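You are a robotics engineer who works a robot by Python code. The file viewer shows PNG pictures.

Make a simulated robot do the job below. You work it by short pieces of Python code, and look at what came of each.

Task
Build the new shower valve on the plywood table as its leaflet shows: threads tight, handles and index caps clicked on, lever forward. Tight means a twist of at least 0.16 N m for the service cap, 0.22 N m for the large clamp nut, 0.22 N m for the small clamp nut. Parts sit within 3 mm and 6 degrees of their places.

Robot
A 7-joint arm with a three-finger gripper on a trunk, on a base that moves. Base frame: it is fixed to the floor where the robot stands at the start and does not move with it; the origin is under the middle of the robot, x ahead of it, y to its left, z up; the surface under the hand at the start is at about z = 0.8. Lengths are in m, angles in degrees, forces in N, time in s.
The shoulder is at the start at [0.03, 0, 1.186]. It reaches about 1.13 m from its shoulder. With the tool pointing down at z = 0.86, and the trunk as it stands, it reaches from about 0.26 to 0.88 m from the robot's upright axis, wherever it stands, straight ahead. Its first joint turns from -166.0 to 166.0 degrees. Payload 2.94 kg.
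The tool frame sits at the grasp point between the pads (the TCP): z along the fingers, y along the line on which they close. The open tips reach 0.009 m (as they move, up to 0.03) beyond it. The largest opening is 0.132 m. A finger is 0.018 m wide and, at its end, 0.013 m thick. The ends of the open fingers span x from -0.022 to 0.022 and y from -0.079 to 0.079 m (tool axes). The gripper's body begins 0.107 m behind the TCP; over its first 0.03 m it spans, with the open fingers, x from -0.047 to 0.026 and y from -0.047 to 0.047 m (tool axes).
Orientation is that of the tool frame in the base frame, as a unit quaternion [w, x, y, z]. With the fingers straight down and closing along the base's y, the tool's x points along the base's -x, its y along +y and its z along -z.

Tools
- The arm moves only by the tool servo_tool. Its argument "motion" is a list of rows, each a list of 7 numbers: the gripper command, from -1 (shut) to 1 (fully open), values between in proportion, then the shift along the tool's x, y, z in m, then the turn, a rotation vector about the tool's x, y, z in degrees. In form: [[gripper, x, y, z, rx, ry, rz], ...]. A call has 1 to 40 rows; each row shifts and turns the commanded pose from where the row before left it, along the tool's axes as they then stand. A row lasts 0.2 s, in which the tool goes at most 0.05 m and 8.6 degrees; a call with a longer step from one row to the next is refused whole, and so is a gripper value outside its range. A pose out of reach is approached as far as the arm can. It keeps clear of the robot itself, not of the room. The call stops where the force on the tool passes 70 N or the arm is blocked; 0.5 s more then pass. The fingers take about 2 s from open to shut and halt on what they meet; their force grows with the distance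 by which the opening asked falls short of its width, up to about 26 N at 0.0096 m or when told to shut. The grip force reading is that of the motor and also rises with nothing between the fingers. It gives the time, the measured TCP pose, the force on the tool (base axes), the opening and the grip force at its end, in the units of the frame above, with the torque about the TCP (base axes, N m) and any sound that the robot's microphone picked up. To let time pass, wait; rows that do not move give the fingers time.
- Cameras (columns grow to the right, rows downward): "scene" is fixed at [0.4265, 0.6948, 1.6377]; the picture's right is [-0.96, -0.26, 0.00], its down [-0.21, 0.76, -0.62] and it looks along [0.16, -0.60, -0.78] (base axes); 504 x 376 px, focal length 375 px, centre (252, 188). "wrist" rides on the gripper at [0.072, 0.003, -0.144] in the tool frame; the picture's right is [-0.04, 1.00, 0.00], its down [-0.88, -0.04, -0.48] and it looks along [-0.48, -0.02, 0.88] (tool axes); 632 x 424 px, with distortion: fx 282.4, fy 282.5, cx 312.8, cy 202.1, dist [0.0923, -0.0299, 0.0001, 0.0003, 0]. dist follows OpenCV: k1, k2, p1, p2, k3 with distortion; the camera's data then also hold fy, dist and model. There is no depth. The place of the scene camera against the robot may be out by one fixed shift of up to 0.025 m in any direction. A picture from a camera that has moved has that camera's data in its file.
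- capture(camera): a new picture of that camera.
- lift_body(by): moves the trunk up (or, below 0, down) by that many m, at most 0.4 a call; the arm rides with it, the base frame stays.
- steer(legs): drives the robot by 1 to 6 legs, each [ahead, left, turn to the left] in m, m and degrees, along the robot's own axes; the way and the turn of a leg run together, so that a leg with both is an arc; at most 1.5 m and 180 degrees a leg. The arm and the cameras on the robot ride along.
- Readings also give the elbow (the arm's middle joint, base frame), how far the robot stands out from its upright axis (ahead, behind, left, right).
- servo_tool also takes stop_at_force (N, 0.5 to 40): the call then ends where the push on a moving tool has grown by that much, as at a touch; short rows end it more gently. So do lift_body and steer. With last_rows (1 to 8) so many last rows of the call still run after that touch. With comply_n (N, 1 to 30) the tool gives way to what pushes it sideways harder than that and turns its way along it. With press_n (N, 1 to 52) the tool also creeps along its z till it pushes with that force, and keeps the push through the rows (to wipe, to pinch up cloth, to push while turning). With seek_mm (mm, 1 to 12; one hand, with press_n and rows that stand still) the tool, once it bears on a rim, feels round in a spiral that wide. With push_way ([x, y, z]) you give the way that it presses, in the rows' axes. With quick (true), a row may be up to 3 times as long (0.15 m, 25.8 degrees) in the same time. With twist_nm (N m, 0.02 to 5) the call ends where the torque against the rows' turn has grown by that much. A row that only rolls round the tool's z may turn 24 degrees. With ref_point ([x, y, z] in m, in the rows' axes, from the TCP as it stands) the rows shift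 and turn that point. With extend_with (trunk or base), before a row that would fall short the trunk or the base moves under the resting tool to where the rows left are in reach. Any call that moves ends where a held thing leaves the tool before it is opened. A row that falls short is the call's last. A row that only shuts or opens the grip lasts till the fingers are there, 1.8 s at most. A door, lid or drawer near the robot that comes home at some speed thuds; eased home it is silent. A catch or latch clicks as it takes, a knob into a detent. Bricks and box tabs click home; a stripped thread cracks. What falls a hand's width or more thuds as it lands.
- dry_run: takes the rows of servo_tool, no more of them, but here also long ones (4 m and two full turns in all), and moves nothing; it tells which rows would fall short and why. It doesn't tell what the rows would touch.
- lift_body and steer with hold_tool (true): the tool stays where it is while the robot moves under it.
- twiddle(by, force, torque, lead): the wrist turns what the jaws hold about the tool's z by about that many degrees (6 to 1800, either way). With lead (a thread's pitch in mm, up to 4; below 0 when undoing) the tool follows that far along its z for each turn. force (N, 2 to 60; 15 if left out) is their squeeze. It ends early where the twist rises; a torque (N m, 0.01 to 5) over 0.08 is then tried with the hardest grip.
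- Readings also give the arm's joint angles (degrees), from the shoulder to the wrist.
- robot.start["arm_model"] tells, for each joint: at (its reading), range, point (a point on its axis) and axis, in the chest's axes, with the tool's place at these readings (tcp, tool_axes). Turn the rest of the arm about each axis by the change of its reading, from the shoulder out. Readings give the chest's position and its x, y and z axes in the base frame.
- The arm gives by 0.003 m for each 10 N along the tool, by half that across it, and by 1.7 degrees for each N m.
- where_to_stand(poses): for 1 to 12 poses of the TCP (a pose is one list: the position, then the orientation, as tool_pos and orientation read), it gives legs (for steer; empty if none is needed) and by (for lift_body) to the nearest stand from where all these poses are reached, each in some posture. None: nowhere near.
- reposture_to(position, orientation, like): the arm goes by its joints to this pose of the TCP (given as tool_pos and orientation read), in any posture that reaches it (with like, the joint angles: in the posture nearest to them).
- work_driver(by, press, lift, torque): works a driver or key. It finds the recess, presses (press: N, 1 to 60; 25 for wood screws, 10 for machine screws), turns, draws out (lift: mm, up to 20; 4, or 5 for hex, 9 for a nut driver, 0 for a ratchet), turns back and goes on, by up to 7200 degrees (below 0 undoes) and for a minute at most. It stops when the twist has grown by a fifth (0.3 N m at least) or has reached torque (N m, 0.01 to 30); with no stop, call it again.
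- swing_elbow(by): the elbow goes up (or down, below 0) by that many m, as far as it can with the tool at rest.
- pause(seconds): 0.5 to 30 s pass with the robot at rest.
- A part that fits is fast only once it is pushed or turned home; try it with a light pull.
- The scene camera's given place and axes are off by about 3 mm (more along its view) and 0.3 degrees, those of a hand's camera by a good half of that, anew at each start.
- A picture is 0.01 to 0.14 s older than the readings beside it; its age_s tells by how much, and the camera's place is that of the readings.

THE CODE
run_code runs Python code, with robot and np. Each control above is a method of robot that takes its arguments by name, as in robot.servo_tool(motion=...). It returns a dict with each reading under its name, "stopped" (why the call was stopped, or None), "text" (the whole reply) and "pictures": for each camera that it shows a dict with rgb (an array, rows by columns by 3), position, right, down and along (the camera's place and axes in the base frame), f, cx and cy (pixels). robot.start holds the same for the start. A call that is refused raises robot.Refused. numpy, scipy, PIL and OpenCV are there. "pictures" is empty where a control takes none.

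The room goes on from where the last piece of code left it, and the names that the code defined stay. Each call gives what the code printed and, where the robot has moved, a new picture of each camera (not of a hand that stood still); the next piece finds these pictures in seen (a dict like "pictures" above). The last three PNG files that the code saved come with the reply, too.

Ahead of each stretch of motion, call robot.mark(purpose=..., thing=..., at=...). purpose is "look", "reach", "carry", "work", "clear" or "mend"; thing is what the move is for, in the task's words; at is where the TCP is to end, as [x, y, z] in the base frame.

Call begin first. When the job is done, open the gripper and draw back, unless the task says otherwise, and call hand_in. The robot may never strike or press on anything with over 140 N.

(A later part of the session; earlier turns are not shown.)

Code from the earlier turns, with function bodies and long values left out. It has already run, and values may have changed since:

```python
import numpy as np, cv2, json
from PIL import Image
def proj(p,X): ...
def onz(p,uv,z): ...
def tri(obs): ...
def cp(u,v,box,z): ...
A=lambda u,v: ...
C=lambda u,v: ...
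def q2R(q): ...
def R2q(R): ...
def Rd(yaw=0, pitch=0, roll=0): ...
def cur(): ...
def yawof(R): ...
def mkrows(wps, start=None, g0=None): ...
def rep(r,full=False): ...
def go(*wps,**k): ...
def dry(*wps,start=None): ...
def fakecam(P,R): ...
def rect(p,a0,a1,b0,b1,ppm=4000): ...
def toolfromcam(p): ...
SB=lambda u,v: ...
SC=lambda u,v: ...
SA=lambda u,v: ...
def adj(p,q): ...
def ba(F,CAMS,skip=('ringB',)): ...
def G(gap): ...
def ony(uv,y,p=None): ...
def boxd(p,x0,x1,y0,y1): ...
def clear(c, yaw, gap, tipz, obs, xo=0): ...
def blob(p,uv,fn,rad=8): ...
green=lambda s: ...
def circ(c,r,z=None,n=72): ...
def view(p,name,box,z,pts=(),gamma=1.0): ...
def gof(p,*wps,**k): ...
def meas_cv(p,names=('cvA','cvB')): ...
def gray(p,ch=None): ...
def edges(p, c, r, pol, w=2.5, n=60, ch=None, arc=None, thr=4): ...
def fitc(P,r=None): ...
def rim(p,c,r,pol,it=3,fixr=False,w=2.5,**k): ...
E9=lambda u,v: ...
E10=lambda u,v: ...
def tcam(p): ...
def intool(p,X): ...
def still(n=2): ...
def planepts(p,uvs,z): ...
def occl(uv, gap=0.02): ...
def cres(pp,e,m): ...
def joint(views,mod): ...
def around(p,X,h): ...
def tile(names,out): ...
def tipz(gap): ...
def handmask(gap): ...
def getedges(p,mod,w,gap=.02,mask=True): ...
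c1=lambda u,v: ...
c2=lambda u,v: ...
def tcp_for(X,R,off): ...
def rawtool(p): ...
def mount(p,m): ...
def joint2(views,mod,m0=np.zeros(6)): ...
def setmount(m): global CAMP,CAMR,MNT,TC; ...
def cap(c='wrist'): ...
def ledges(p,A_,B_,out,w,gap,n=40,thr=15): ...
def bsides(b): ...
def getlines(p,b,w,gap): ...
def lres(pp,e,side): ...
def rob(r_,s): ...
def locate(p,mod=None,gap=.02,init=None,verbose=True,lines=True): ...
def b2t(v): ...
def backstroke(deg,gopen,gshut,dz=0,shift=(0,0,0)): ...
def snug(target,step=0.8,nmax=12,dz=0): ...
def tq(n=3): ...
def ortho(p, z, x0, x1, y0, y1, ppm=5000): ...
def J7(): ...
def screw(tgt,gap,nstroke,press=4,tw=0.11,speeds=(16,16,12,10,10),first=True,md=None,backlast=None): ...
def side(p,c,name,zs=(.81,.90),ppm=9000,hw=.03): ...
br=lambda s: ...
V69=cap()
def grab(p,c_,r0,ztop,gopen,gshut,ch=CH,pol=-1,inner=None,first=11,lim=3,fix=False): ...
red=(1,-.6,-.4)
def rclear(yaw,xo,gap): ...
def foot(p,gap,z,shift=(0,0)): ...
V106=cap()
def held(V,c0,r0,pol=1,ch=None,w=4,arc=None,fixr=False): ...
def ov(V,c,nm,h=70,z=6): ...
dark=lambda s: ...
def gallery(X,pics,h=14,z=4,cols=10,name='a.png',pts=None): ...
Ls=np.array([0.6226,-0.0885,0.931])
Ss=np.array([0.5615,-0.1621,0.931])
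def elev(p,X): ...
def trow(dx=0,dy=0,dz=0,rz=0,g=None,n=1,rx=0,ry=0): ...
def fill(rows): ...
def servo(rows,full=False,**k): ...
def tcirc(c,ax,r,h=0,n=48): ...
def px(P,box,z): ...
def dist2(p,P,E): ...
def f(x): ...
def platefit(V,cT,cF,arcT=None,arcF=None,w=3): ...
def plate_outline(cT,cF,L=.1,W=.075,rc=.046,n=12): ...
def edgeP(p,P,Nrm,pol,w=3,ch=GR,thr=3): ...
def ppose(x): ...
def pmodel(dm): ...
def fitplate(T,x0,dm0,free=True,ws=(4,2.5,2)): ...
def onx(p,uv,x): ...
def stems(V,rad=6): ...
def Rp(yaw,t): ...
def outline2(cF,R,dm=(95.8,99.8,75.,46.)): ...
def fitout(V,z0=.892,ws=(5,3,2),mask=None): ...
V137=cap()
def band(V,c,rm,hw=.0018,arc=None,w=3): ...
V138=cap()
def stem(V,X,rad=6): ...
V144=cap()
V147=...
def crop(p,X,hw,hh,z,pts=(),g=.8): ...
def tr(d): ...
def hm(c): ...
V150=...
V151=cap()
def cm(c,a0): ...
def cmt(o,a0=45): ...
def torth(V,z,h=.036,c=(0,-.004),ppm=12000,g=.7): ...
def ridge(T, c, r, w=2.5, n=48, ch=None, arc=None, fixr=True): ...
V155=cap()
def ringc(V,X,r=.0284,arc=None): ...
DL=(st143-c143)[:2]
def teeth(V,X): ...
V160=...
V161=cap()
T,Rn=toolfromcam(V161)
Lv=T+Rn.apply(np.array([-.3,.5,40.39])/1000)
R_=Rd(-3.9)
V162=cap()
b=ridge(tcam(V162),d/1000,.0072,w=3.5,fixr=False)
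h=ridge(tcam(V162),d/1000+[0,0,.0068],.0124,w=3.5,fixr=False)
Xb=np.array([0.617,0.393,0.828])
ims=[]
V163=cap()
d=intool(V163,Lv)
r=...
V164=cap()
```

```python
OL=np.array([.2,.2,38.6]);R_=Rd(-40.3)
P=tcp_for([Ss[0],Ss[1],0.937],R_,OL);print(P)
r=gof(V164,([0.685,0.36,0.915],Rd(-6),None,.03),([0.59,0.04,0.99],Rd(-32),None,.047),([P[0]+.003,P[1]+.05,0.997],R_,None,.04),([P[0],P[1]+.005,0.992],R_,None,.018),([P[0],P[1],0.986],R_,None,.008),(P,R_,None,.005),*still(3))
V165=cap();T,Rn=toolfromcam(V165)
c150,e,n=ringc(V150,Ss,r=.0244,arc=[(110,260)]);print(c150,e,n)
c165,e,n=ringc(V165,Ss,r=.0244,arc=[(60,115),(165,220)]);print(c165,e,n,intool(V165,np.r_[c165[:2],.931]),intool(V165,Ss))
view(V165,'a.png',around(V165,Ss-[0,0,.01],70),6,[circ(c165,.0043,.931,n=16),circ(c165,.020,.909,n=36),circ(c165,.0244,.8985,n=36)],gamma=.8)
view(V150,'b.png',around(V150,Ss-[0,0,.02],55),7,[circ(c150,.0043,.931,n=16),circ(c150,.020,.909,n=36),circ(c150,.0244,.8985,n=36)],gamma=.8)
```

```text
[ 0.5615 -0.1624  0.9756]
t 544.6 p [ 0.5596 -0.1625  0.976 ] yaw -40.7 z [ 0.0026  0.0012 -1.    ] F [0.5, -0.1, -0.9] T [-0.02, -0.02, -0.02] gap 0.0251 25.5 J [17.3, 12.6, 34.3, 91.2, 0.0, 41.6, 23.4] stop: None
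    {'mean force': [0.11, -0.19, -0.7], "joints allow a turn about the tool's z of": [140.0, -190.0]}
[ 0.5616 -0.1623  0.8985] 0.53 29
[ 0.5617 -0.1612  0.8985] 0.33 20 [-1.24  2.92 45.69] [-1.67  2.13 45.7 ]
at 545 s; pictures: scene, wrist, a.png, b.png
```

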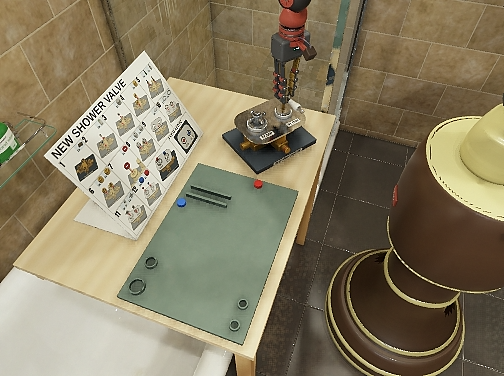

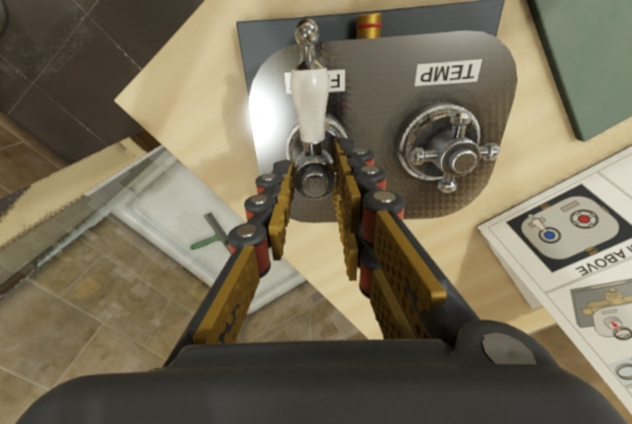

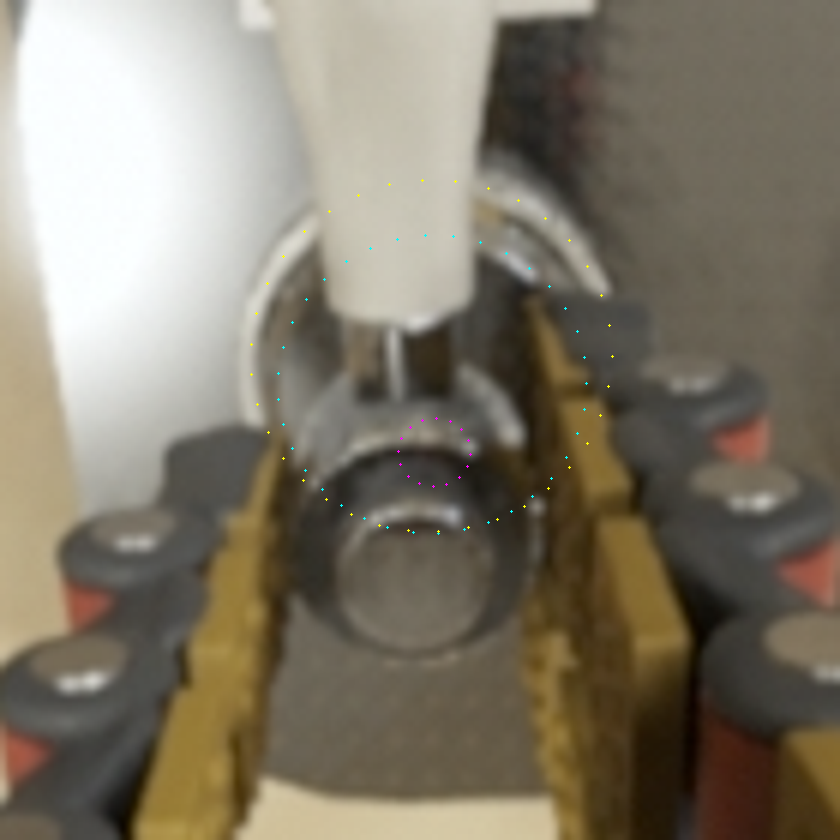

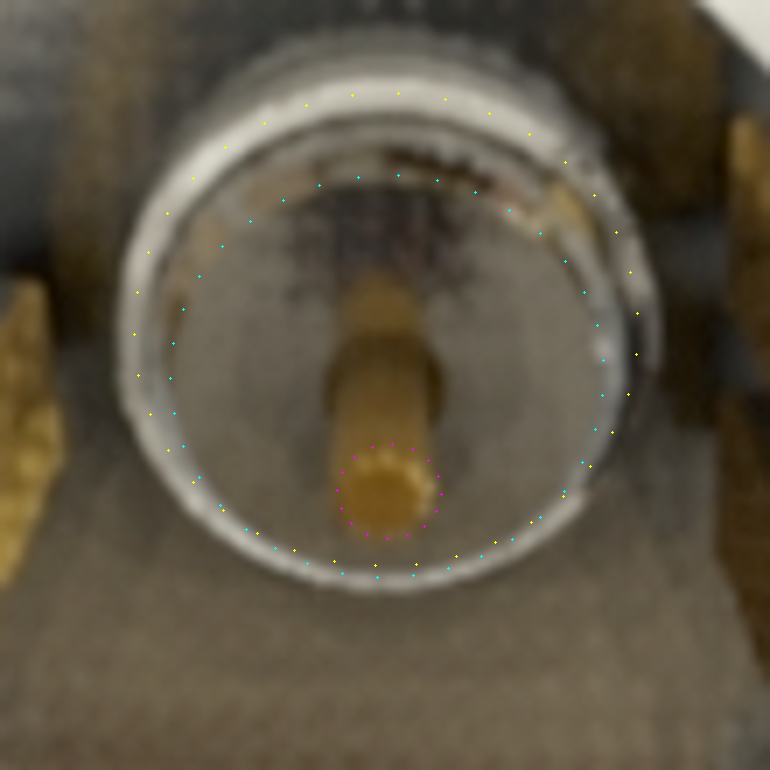

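```python
r=servo(trow(-1.5,1.8,4,n=3,rz=-.3)+trow(n=3),stop_at_force=4)
V166=cap();DS=np.array([.0003,-.00037])
c166,e,n=ringc(V166,Ss,r=.0246,arc=[(60,115),(165,220)]);print(c166,e,n,intool(V166,np.r_[c166[:2]+DS,.931]),intool(V166,Ss))
cl,e,n=ringc(V166,Ls,arc=[(155,300)]);print('by L ring',intool(V166,np.r_[cl[:2]+DL,.931]+Ss-Ls),e,n)
view(V166,'a.png',(270,80,520,230),5,[circ(c166,.0246,.8985,n=36),circ(cl,.0284,.8985,n=36)],gamma=.8)
```

```text
t 546.0 p [ 0.562  -0.1622  0.9731] yaw -40.2 z [ 0.  0. -1.] F [0.3, 0.5, -1.2] T [-0.02, 0.0, 0.02] gap 0.0251 25.9 J [17.1, 13.1, 34.4, 90.8, 0.0, 41.4, 23.1] stop: None
    {'mean force': [-0.09, 0.06, -0.32], "joints allow a turn about the tool's z of": [140.0, -190.0]}
[ 0.5613 -0.1614  0.8985] 0.36 22 [-0.42  0.56 40.91] [-0.6   0.27 40.91]
by L ring [-1.75  0.14 40.91] 0.4 28
at 546 s; pictures: scene, wrist, a.png
```

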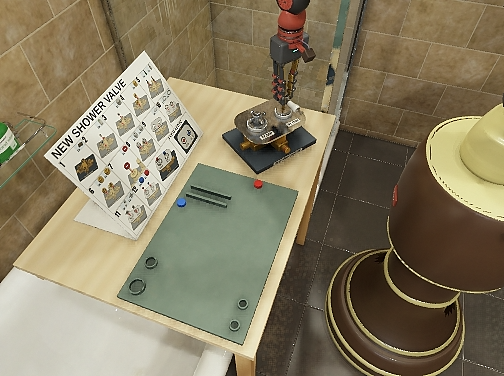

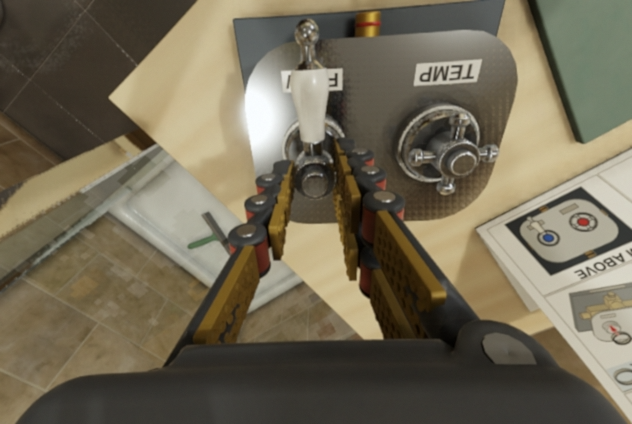

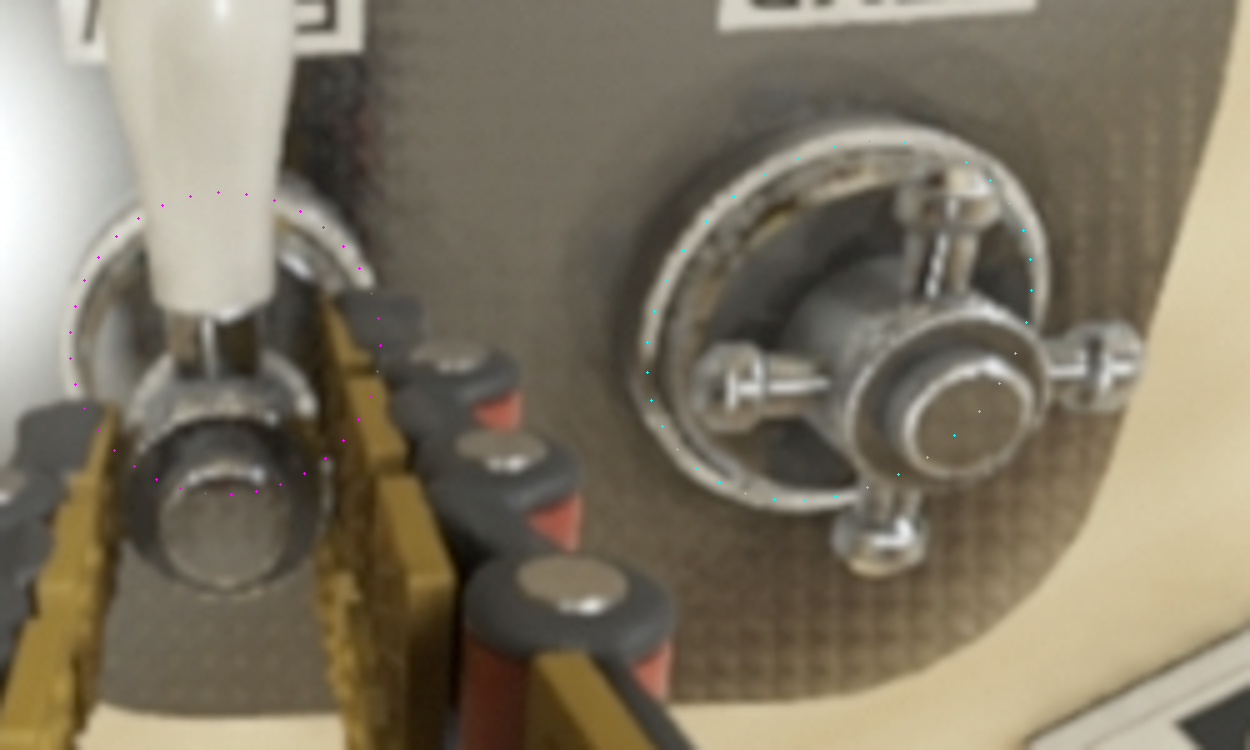

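```python
robot.mark(purpose='work',thing='lever handle',at=[0.5615,-0.1621,0.946])
r=servo(trow(-.7,.1,2,n=1)+trow(0,0,5,n=3)+trow(0,0,12,n=4),stop_at_force=5)
r=servo(trow(n=5),press_n=20,seek_mm=2)
V167=cap();print(ridge(tcam(V167),[.001,0,.0064],.0072,w=3.5,fixr=False))
view(V167,'a.png',(230,0,560,240),4,gamma=.8)
```

```text
t 548.0 p [ 0.5624 -0.1618  0.9523] yaw -40.2 z [ 0.  0. -1.] F [0.7, -1.9, -0.6] T [-0.04, -0.05, 0.0] gap 0.0251 26.1 J [17.1, 14.6, 35.2, 90.3, 0.0, 39.5, 23.1] stop: None
    {"joints allow a turn about the tool's z of": [140.0, -190.0]}
t 550.2 p [ 0.5618 -0.1634  0.9474] yaw -40.3 z [-0.0024  0.0051 -1.    ] F [-1.0, 0.0, 3.0] T [-0.05, 0.05, -0.04] gap 0.0251 25.6 J [17.3, 15.5, 35.3, 89.8, 0.4, 39.4, 22.7] stop: stopped in row 5: it sank and bears again, or is held from two sides; the commanded pose is now the measured one
    {'mean force': [0.14, -1.01, 7.31], "joints allow a turn about the tool's z of": [150.0, -190.0], 'the tool went since the first touch': [0.0003, -0.0002, -0.0009], 'heard': 'snap', 'stopped in row 5': 'it sank and bears again, or is held from two sides; the commanded pose is now the measured one'}
(array([0.69, 0.33, 6.4 ]), np.float64(7.1), np.float64(0.24), 42)
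at 550 s; pictures: scene, wrist, a.png
```

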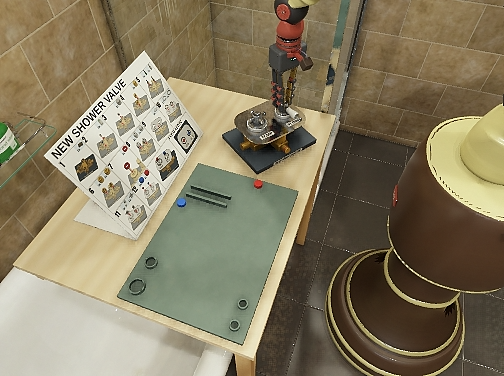

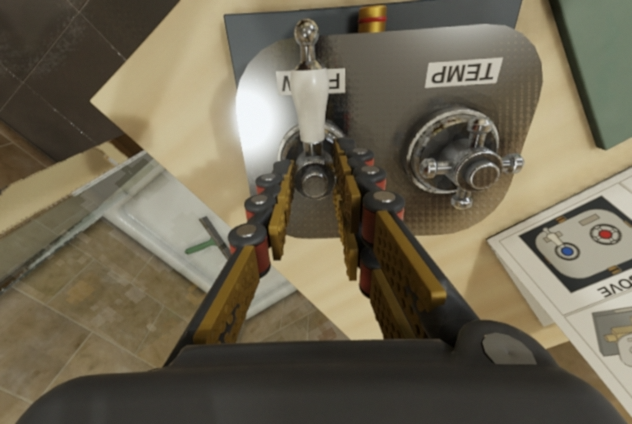

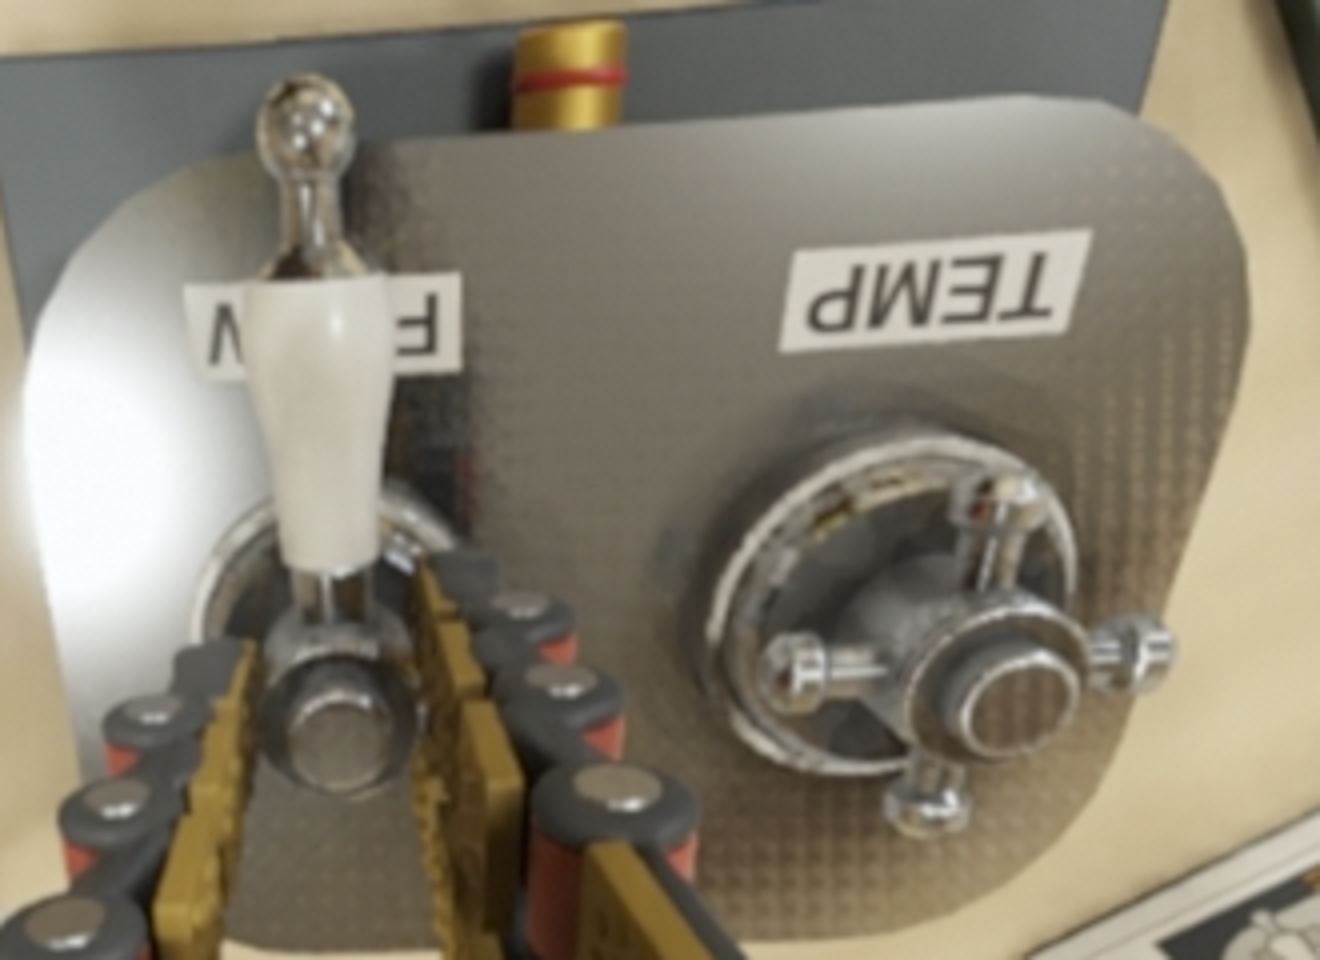

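```python
r=servo(trow(0,0,-5,n=5),stop_at_force=6)
V168=cap();print(ridge(tcam(V168),[.001,0,.0064],.0072,w=3.5,fixr=False))
for z in (.936,.939,.942,.945):
    print(z,[tuple(np.round(ridge(V,[Ls[0],Ls[1],z],.0072,w=3.5,fixr=False)[0][:2]-1000*Ls[:2],1)) if True else 0 for V in (V160,V166,V167,V168)])
```

```text
t 551.8 p [ 0.5618 -0.1633  0.9474] yaw -40.3 z [-0.0012  0.0026 -1.    ] F [-0.6, -0.1, -2.4] T [-0.06, 0.09, 0.0] gap 0.0251 25.7 J [17.2, 15.4, 35.4, 89.9, 0.3, 39.3, 22.8] stop: stopped in row 5: the force on the tool changed by as much as was asked; the commanded pose now lies on the row's line, as far along as the tool got
    {"joints allow a turn about the tool's z of": [150.0, -190.0], 'stopped in row 5': "the force on the tool changed by as much as was asked; the commanded pose now lies on the row's line, as far along as the tool got"}
(array([0.73, 0.33, 6.4 ]), np.float64(7.09), np.float64(0.22), 42)
0.936 [(np.float64(2.6), np.float64(0.6)), (np.float64(0.9), np.float64(-0.2)), (np.float64(0.4), np.float64(0.2)), (np.float64(0.2), np.float64(0.7))]
0.939 [(np.float64(1.2), np.float64(0.6)), (np.float64(1.6), np.float64(0.3)), (np.float64(0.9), np.float64(-0.6)), (np.float64(0.7), np.float64(-0.3))]
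0.942 [(np.float64(-0.2), np.float64(0.6)), (np.float64(-0.4), np.float64(-0.1)), (np.float64(1.8), np.float64(-0.7)), (np.float64(1.7), np.float64(-0.7))]
0.945 [(np.float64(-1.6), np.float64(0.6)), (np.float64(-2.4), np.float64(-0.5)), (np.float64(-0.5), np.float64(-1.2)), (np.float64(-0.6), np.float64(-1.2))]
at 552 s; pictures: scene, wrist
```

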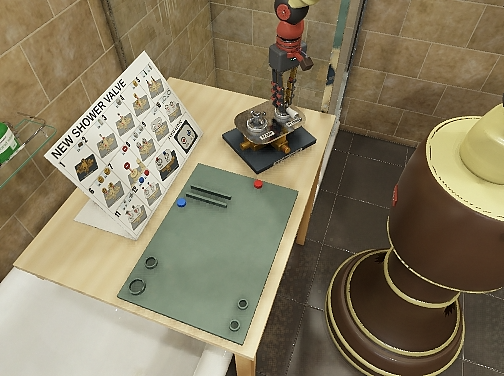

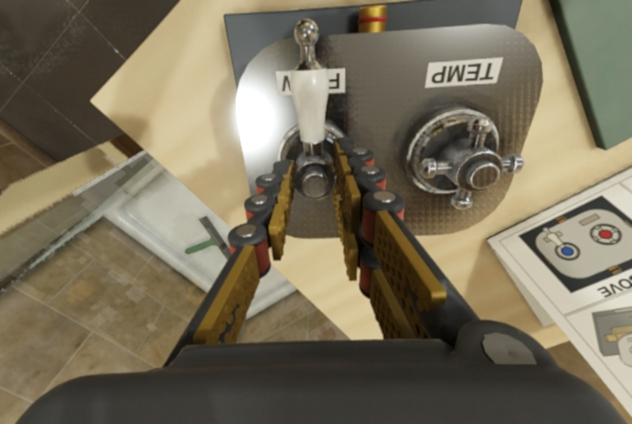

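```python
robot.mark(purpose='clear',thing='lever handle',at=[0.5618,-0.1633,0.985])
r=servo(trow(g=G(.037))+trow(0,0,-12,n=1))
cR=np.array([0.576,0.069,0.822]);R_=Rd(-40)
if not r['stopped'] and r['finger_gap']>.033:
    V169=cap()
    robot.mark(purpose='reach',thing='red index cap',at=[cR[0],cR[1],0.846])
    r=gof(V169,([0.5618,-0.160,0.988],R_,None,.02),([0.562,-0.09,0.995],R_,None,.04),([0.574,0.05,0.955],R_,G(.034),.04),([cR[0],cR[1],0.91],R_,None,.025),([cR[0],cR[1],0.875],R_,None,.014),*still(3))
V170=cap();print(red)
for z in (.820,.822,.824):
    print(z,[rim(V,[cR[0],cR[1],z],.0105,-1,w=6,ch=red,arc=arc) for V,arc in ((V170,[(230,410)]),)])
view(V170,'a.png',around(V170,cR,40),10,[circ(cR,.0105,n=36),circ(cR,.0105,.8115,n=36)],gamma=.9)
view(V169,'b.png',(230,0,560,240),3,gamma=.8)
```

```text
t 553.4 p [ 0.5635 -0.1629  0.9582] yaw -40.3 z [ 0.0039  0.0049 -1.    ] F [0.2, 0.2, -0.5] T [0.01, 0.0, -0.02] gap 0.0363 0.0 J [17.3, 14.4, 34.9, 90.2, 0.7, 40.1, 22.4] stop: None
    {"joints allow a turn about the tool's z of": [150.0, -190.0]}
t 557.3 p [0.5778 0.0678 0.8754] yaw -40.0 z [ 0.0038 -0.0014 -1.    ] F [-0.3, 0.9, 0.4] T [0.0, 0.02, -0.03] gap 0.0335 0.0 J [-6.9, 20.2, 38.8, 88.8, 0.1, 31.6, 46.7] stop: None
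    {'mean force': [-0.18, 0.03, -0.25], "joints allow a turn about the tool's z of": [120.0, -220.0]}
(1, -0.6, -0.4)
0.82 [(array([0.5789, 0.0663, 0.82  ]), np.float64(0.01207996986953568), np.float64(0.08), 30)]
0.822 [(array([0.5784, 0.0668, 0.822 ]), np.float64(0.011965499637892518), np.float64(0.08), 30)]
0.824 [(array([0.5778, 0.0673, 0.824 ]), np.float64(0.01182784956541298), np.float64(0.08), 30)]
at 557 s; pictures: scene, wrist, a.png, b.png
```

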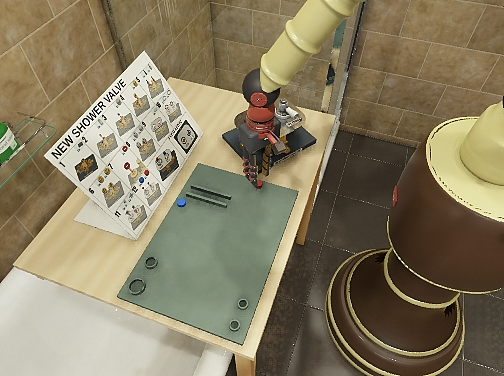

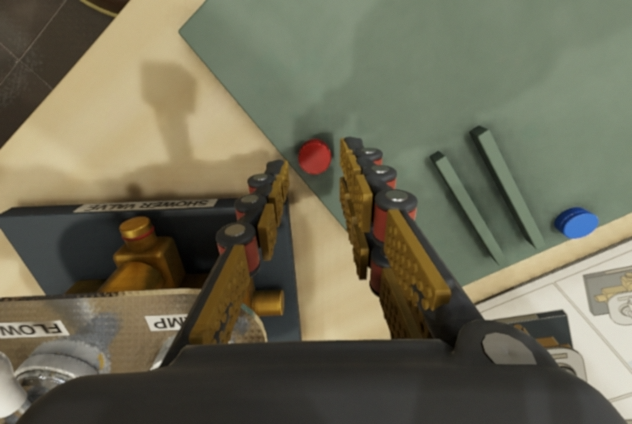

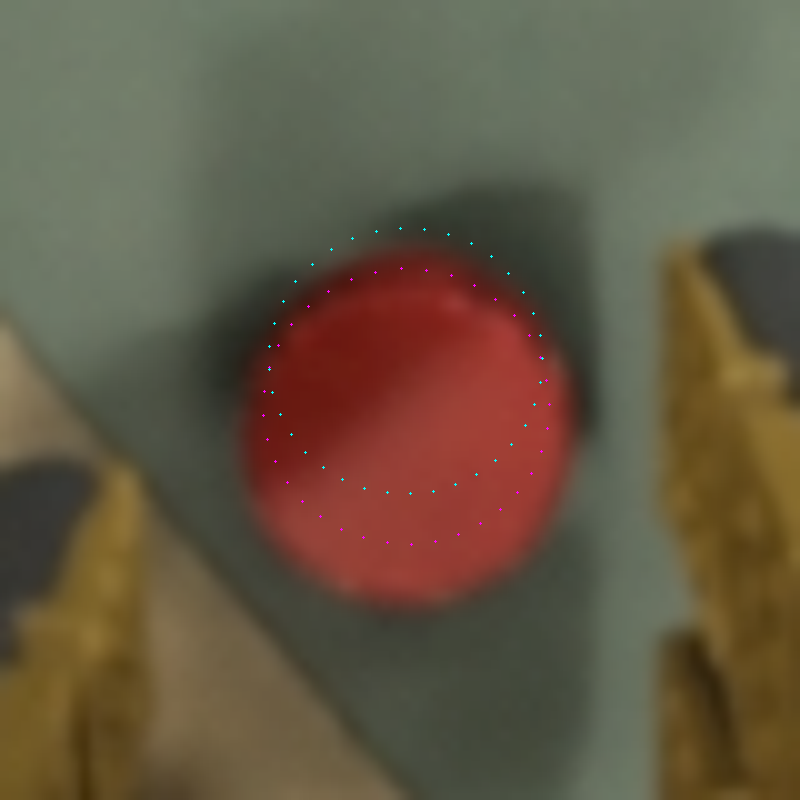

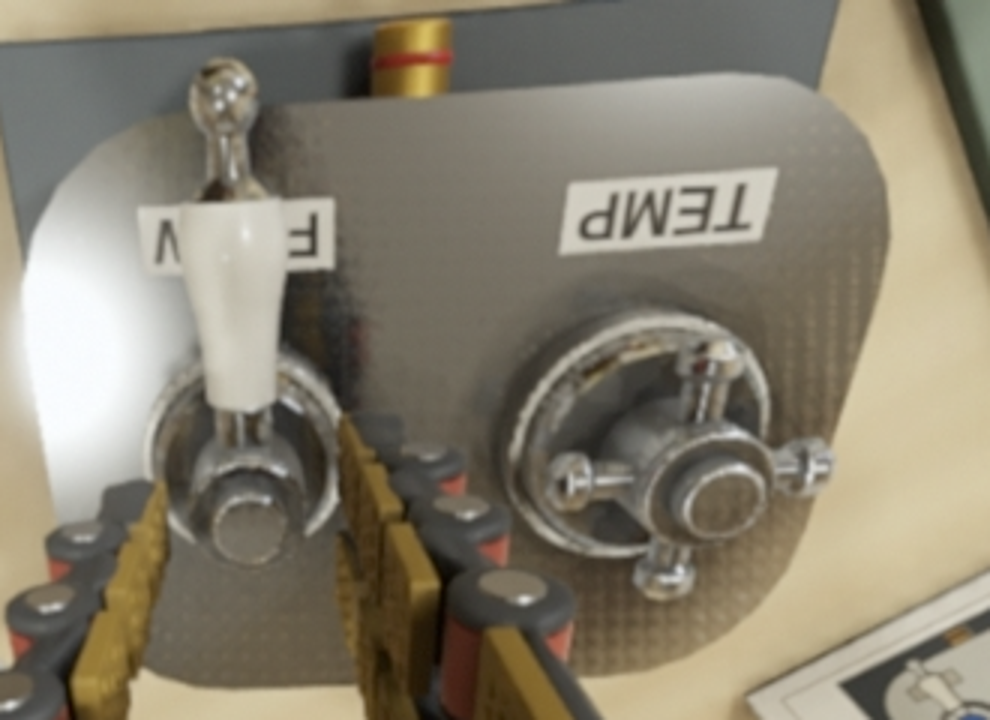

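```python
def capfit(V,c,ch,r=.012,w=5,fix=False):
    d=np.array(c)-V['position'];a=np.degrees(np.arctan2(d[1],d[0]));return rim(V,c,r,-1,w=w,ch=ch,arc=[(a-88,a+88)],fixr=fix)
for z in (.820,.822,.824):
    print(z,[(capfit(V,[.578,.067,z],red,fix=True)[0][:2]*1000).round(1) for V in (V170,V137,V138,V155,V106)])
cR=capfit(V170,[.5784,.0668,.822],red)[0]
T,Rn=toolfromcam(V170);xy=T[:2]+(cR[:2]-T[:2])*.9
r=gof(V170,([*xy,0.862],R_,G(.035),.007),([*xy,0.8455],R_,None,.0055),*still(2),stop_at_force=4)
V171=cap();cR,rr,e,n=capfit(V171,cR,red);print(cR,rr,e,n,intool(V171,cR))
view(V171,'a.png',around(V171,cR,45),9,[circ(cR,.012,n=36),circ(cR,.012,.8115,n=36)],gamma=.9)
```

```text
0.82 [array([579. ,  66.2]), array([578.6,  68.3]), array([578.7,  68.5]), array([579.,  71.]), array([577. ,  66.9])]
0.822 [array([578.3,  66.8]), array([577.4,  68.1]), array([577.4,  68.4]), array([578.8,  69.9]), array([577.5,  67.8])]
0.824 [array([577.7,  67.4]), array([576.3,  68. ]), array([576. ,  68.2]), array([578.6,  68.7]), array([578. ,  68.7])]
t 559.2 p [0.5768 0.0677 0.8431] yaw -40.5 z [-0.0049  0.004  -1.    ] F [-0.3, -0.1, 0.6] T [0.02, 0.01, -0.02] gap 0.0345 0.0 J [-6.8, 23.5, 39.9, 87.2, 0.8, 29.4, 46.5] stop: None
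    {'mean force': [0.24, 0.66, 0.0], "joints allow a turn about the tool's z of": [120.0, -220.0]}
[0.5779 0.0667 0.822 ] 0.011860288524622902 0.08 29 [-1.76  0.62 21.96]
at 559 s; pictures: scene, wrist, a.png
```

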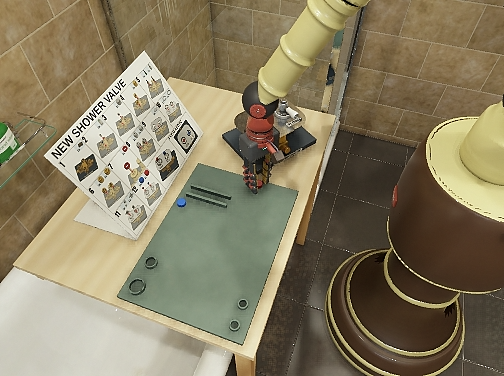

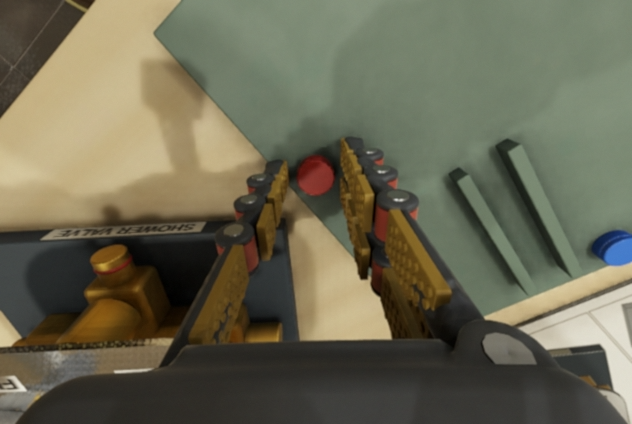

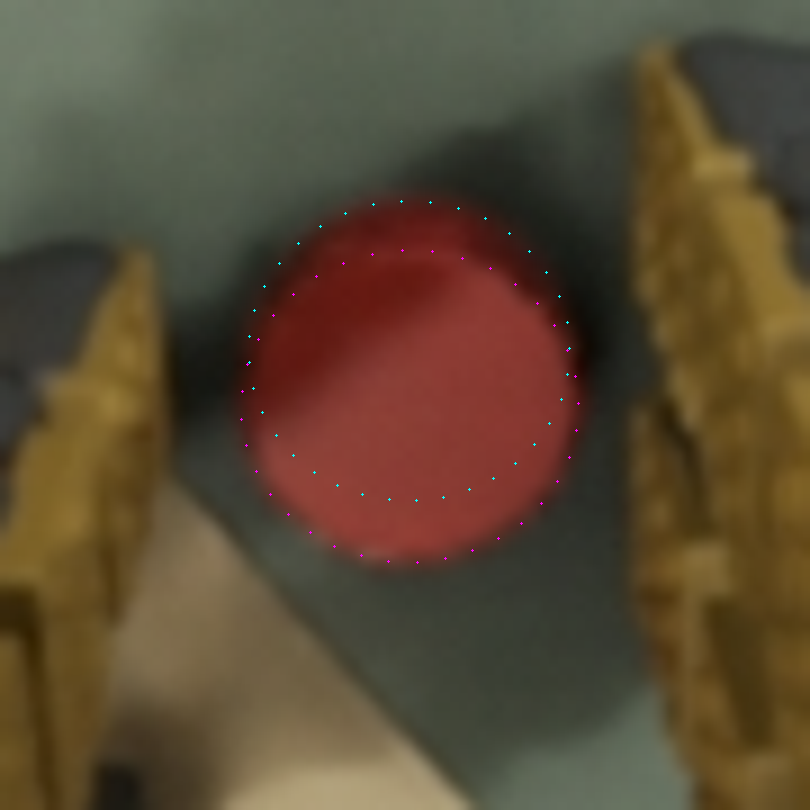

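```python
r=servo(trow(-1.0,.4,-1.6,g=G(.030))+trow(g=G(.011))+trow()+trow())
V172=cap();cR[2]=.8228;d=intool(V172,cR);print(d)
def capheld(V,o,ch,arc=[(110,250)]):
    c,rr,e,n=rim(tcam(V),np.array(o)/1000,.012,-1,w=3.5,ch=ch,arc=arc,fixr=True);return (c*1000).round(2),e,n
print(capheld(V172,[0,0,d[2]],red))
if not r['stopped'] and r['grasp_force']>20:
    robot.mark(purpose='carry',thing='red index cap',at=[0.6226,-0.0885,0.975])
    r=servo(trow(0,0,-15,n=3))
V173=cap();o=capheld(V173,[0,0,d[2]],red);print(o);o=o[0]/1000
view(tcam(V173),'a.png',around(tcam(V173),o,45),9,[circ(o,.012,n=36),circ(o+[0,0,.0113],.012,n=36)],gamma=.9)
```

```text
t 560.7 p [0.577  0.0667 0.8456] yaw -40.5 z [-0.0049  0.004  -1.    ] F [-0.1, -0.4, 0.7] T [0.02, -0.03, -0.01] gap 0.0234 26.0 J [-6.7, 23.4, 39.8, 87.2, 0.7, 29.6, 46.5] stop: None
    {'mean force': [0.12, 0.24, 0.36], "joints allow a turn about the tool's z of": [120.0, -220.0]}
[-1.7   0.89 21.46]
(array([ 0.15,  0.12, 21.46]), np.float64(0.27), 23)
t 561.8 p [0.5785 0.0665 0.8602] yaw -40.5 z [-0.0075  0.0028 -1.    ] F [-0.1, 1.3, 0.0] T [0.02, -0.05, 0.0] gap 0.0234 26.3 J [-6.6, 22.1, 39.2, 87.7, 0.7, 31.1, 46.5] stop: None
    {"joints allow a turn about the tool's z of": [120.0, -220.0]}
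(array([ 0.25,  0.08, 21.46]), np.float64(0.36), 22)
at 562 s; pictures: scene, wrist, a.png
```

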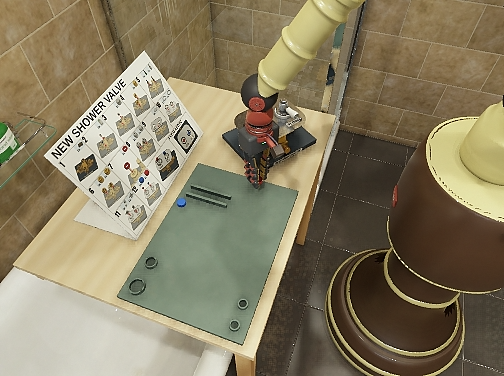

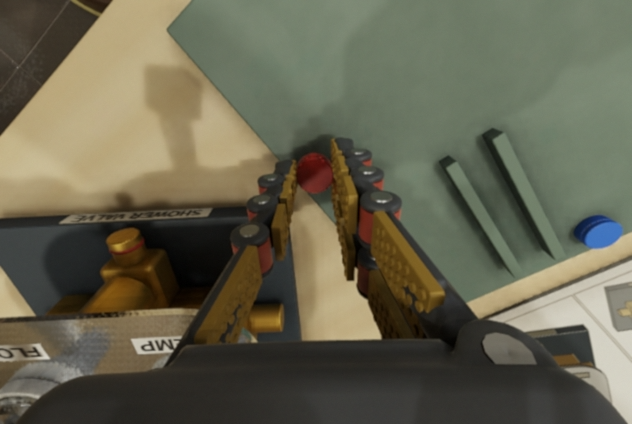

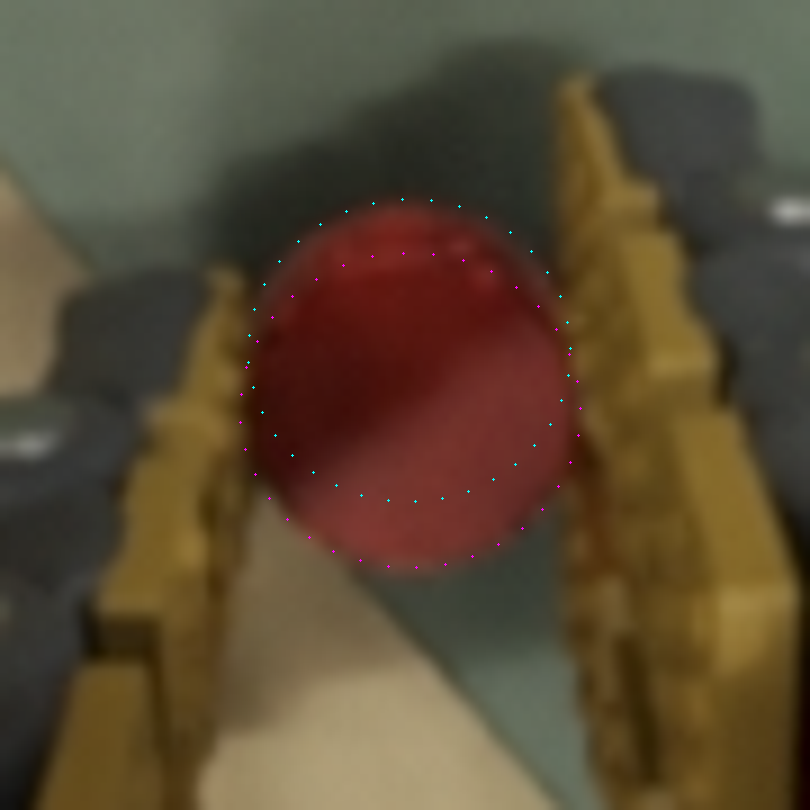

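```python
OR=np.array([0,.1,33.5]);R_=Rd(-40)
P=tcp_for([Ls[0],Ls[1],0.947],R_,OR);print(P)
r=gof(V173,([0.581,0.058,0.925],R_,None,.033),([0.60,-0.005,0.988],R_,None,.04),([P[0]-.003,P[1]+.012,0.998],R_,None,.03),([P[0],P[1],0.990],R_,None,.008),(P,R_,None,.005),*still(3))
V174=cap();print(capheld(V174,[0,0,21.46],red))
c174,e,n=ringc(V174,Ls,arc=[(60,120),(160,220)]);La=np.r_[c174[:2]+DL,.9415];print(e,n,intool(V174,La),intool(V174,np.r_[Ls[:2],.9415]))
view(V174,'a.png',around(V174,La-[0,0,.015],60),7,[circ(La,.0078,n=24),circ(La,.0125,.9347,n=36),circ(La,.0284,.8985,n=36)],gamma=.8)
```

```text
[ 0.6225 -0.0886  0.9805]
t 564.8 p [ 0.622  -0.0887  0.9818] yaw -39.9 z [ 0.0089  0.001  -1.    ] F [0.6, -0.5, 0.1] T [-0.01, 0.0, 0.02] gap 0.0234 26.4 J [8.7, 17.9, 31.8, 84.6, 0.3, 45.0, 31.0] stop: None
    {'mean force': [-0.1, -0.21, -0.3], "joints allow a turn about the tool's z of": [140.0, -200.0]}
(array([ 0.17,  0.04, 21.46]), np.float64(0.13), 21)
0.24 25 [-0.94  0.09 39.92] [-0.85 -0.85 39.91]
at 565 s; pictures: scene, wrist, a.png
```

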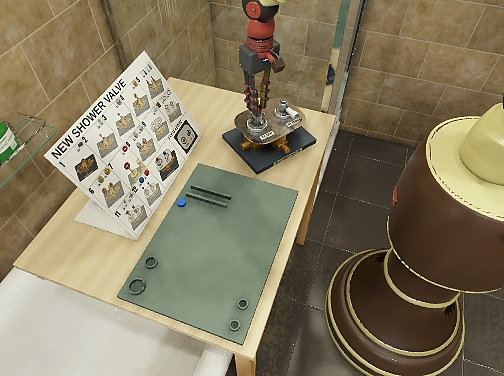

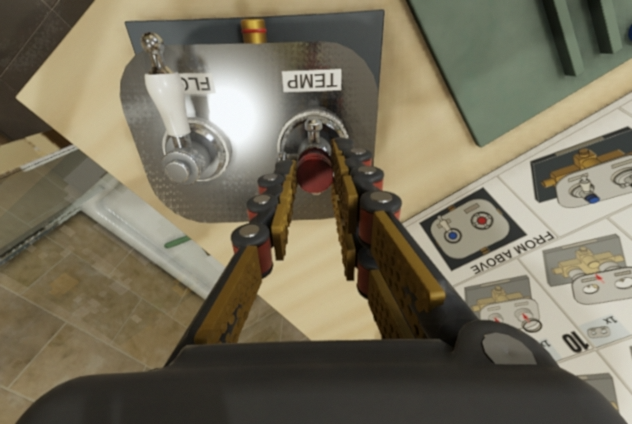

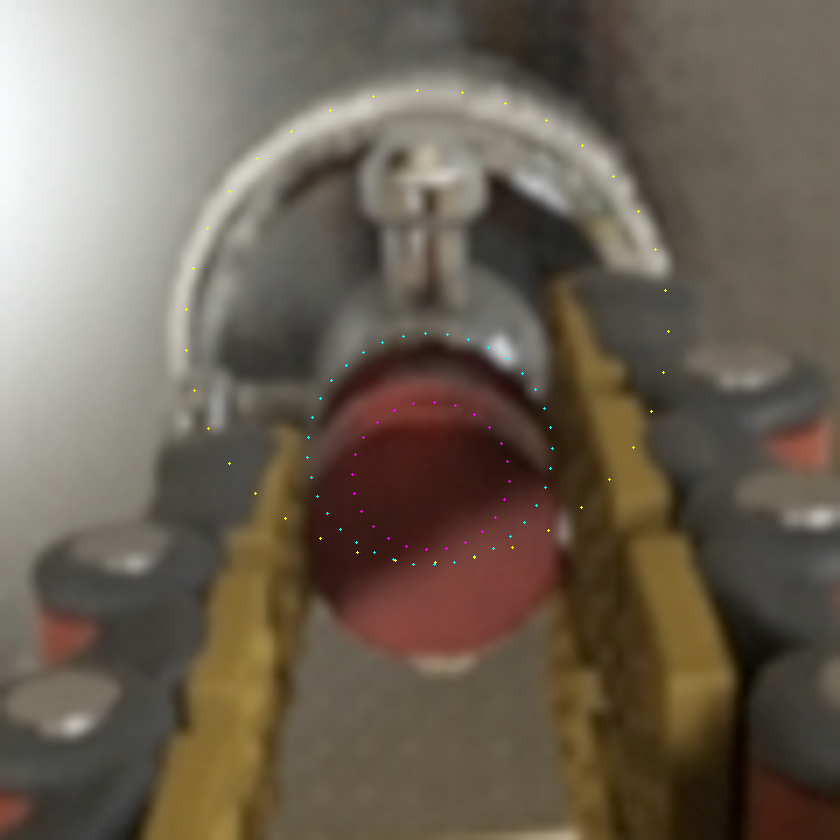

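```python
robot.mark(purpose='work',thing='red index cap',at=[0.6226,-0.0885,0.968])
r=servo(trow(-.75,0,3,n=2)+trow(0,0,7,n=4),stop_at_force=4)
r=servo(trow(n=5),press_n=18,seek_mm=2)
V175=cap();print(capheld(V175,[0,0,21.46],red))
view(V175,'a.png',around(V175,La-[0,0,.015],60),7,[circ(La,.0125,.9347,n=36),circ(La,.0284,.8985,n=36)],gamma=.8)
```

```text
t 566.4 p [ 0.6235 -0.0888  0.9688] yaw -40.0 z [ 0.007   0.0017 -1.    ] F [-0.9, -0.5, 0.1] T [0.0, 0.02, 0.02] gap 0.0234 25.7 J [8.7, 18.8, 32.2, 84.3, 0.3, 44.0, 30.9] stop: None
    {"joints allow a turn about the tool's z of": [140.0, -200.0]}
t 570.4 p [ 0.6241 -0.0884  0.966 ] yaw -40.0 z [-0.0053  0.0147 -0.9999] F [-2.8, -1.5, 2.5] T [-0.01, 0.07, 0.02] gap 0.0234 26.1 J [8.9, 19.9, 31.9, 83.5, 1.0, 45.0, 30.5] stop: stopped in row 5: it sank and bears again, or is held from two sides; the commanded pose is now the measured one
    {'mean force': [-2.15, -0.17, 8.58], "joints allow a turn about the tool's z of": [140.0, -200.0], 'the tool went since the first touch': [0.0002, -0.0002, -0.0013], 'heard': 'snap', 'stopped in row 5': 'it sank and bears again, or is held from two sides; the commanded pose is now the measured one'}
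(array([ 0.08, -0.12, 21.46]), np.float64(0.24), 21)
at 570 s; pictures: scene, wrist, a.png
```

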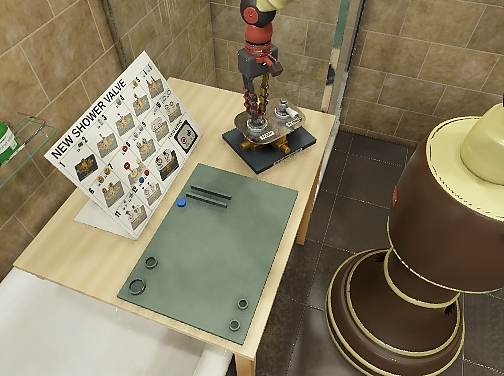

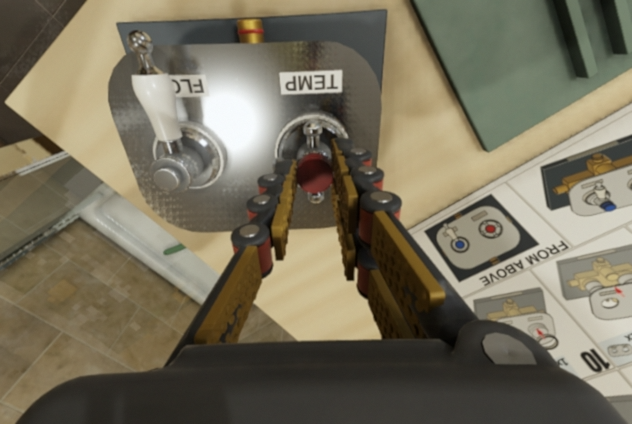

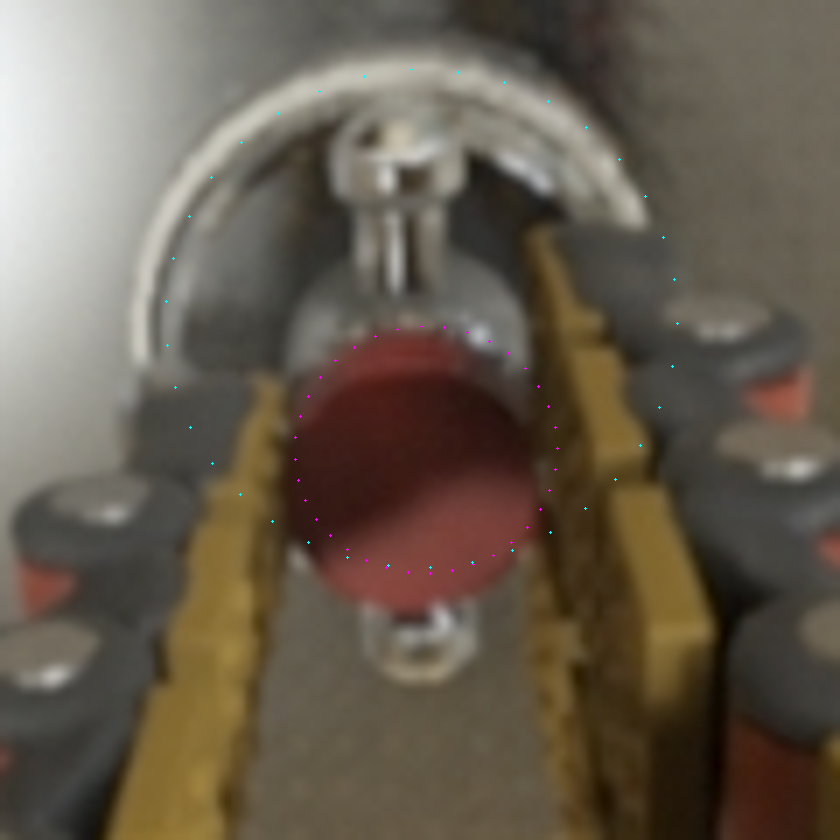

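```python
r=servo(trow(0,0,-4,n=5),stop_at_force=5)
V176=cap();print(capheld(V176,[0,0,21.46],red))
def blue_(): return np.array([-.6,-.4,1.])
for z in (.821,.823): print(z,[(capfit(V,[.7595,.185,z],blue_(),fix=True,w=6)[0][:2]*1000).round(1) for V in (V170,V161,V164,V155,V106)])
```

```text
t 571.8 p [ 0.6241 -0.0885  0.966 ] yaw -40.0 z [-0.0053  0.0147 -0.9999] F [-0.1, 0.5, -1.7] T [-0.05, 0.08, 0.0] gap 0.0234 25.4 J [8.9, 19.7, 32.0, 83.7, 1.0, 44.9, 30.5] stop: stopped in row 4: the force on the tool changed by as much as was asked; the commanded pose now lies on the row's line, as far along as the tool got
    {"joints allow a turn about the tool's z of": [140.0, -200.0], 'stopped in row 4': "the force on the tool changed by as much as was asked; the commanded pose now lies on the row's line, as far along as the tool got"}
(array([ 0.13,  0.02, 21.46]), np.float64(0.24), 21)
0.821 [array([765.8, 185.3]), array([762. , 186.6]), array([761.9, 185.1]), array([764.6, 187.5]), array([763.2, 185.5])]
0.823 [array([763.2, 184.6]), array([760.6, 188.7]), array([760.3, 187.5]), array([763.1, 185.5]), array([761.9, 185.2])]
at 572 s; pictures: scene, wrist
```

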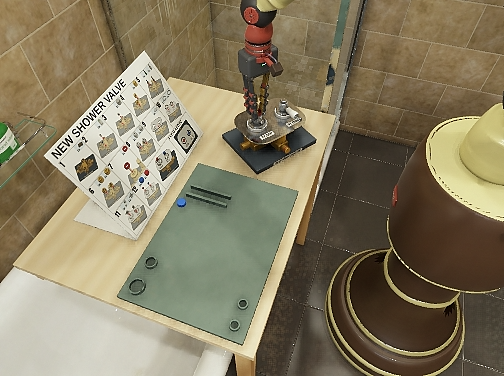

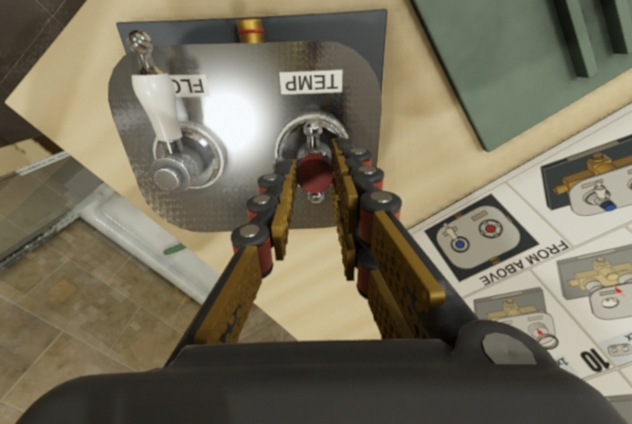

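```python
cBl=np.array([.762,.186,.8228])
def footw(c,yaw,gap,z):
    R=Rd(yaw);o=[]
    for sg,xw in((1,.022),(-1,.009)):
        P=[[x,sg*y,0] for x in np.linspace(-xw,xw,14) for y in(gap/2,gap/2+.013)]+[[x,sg*y,0] for x in(-xw,xw) for y in np.linspace(gap/2,gap/2+.013,6)]
        o.append(np.r_[c[:2],z]+R.apply(np.array(P)))
    return o
a,_=crop(V106,cBl-[.015,.01,0],70,60,5,footw(cBl,-75,.035,.8245));b,_=crop(V155,cBl-[.015,.01,0],70,60,5,footw(cBl,-75,.035,.8245))
Image.fromarray(np.hstack([a,b])).save('t.png')
```

```text
at 572 s; pictures: t.png
```

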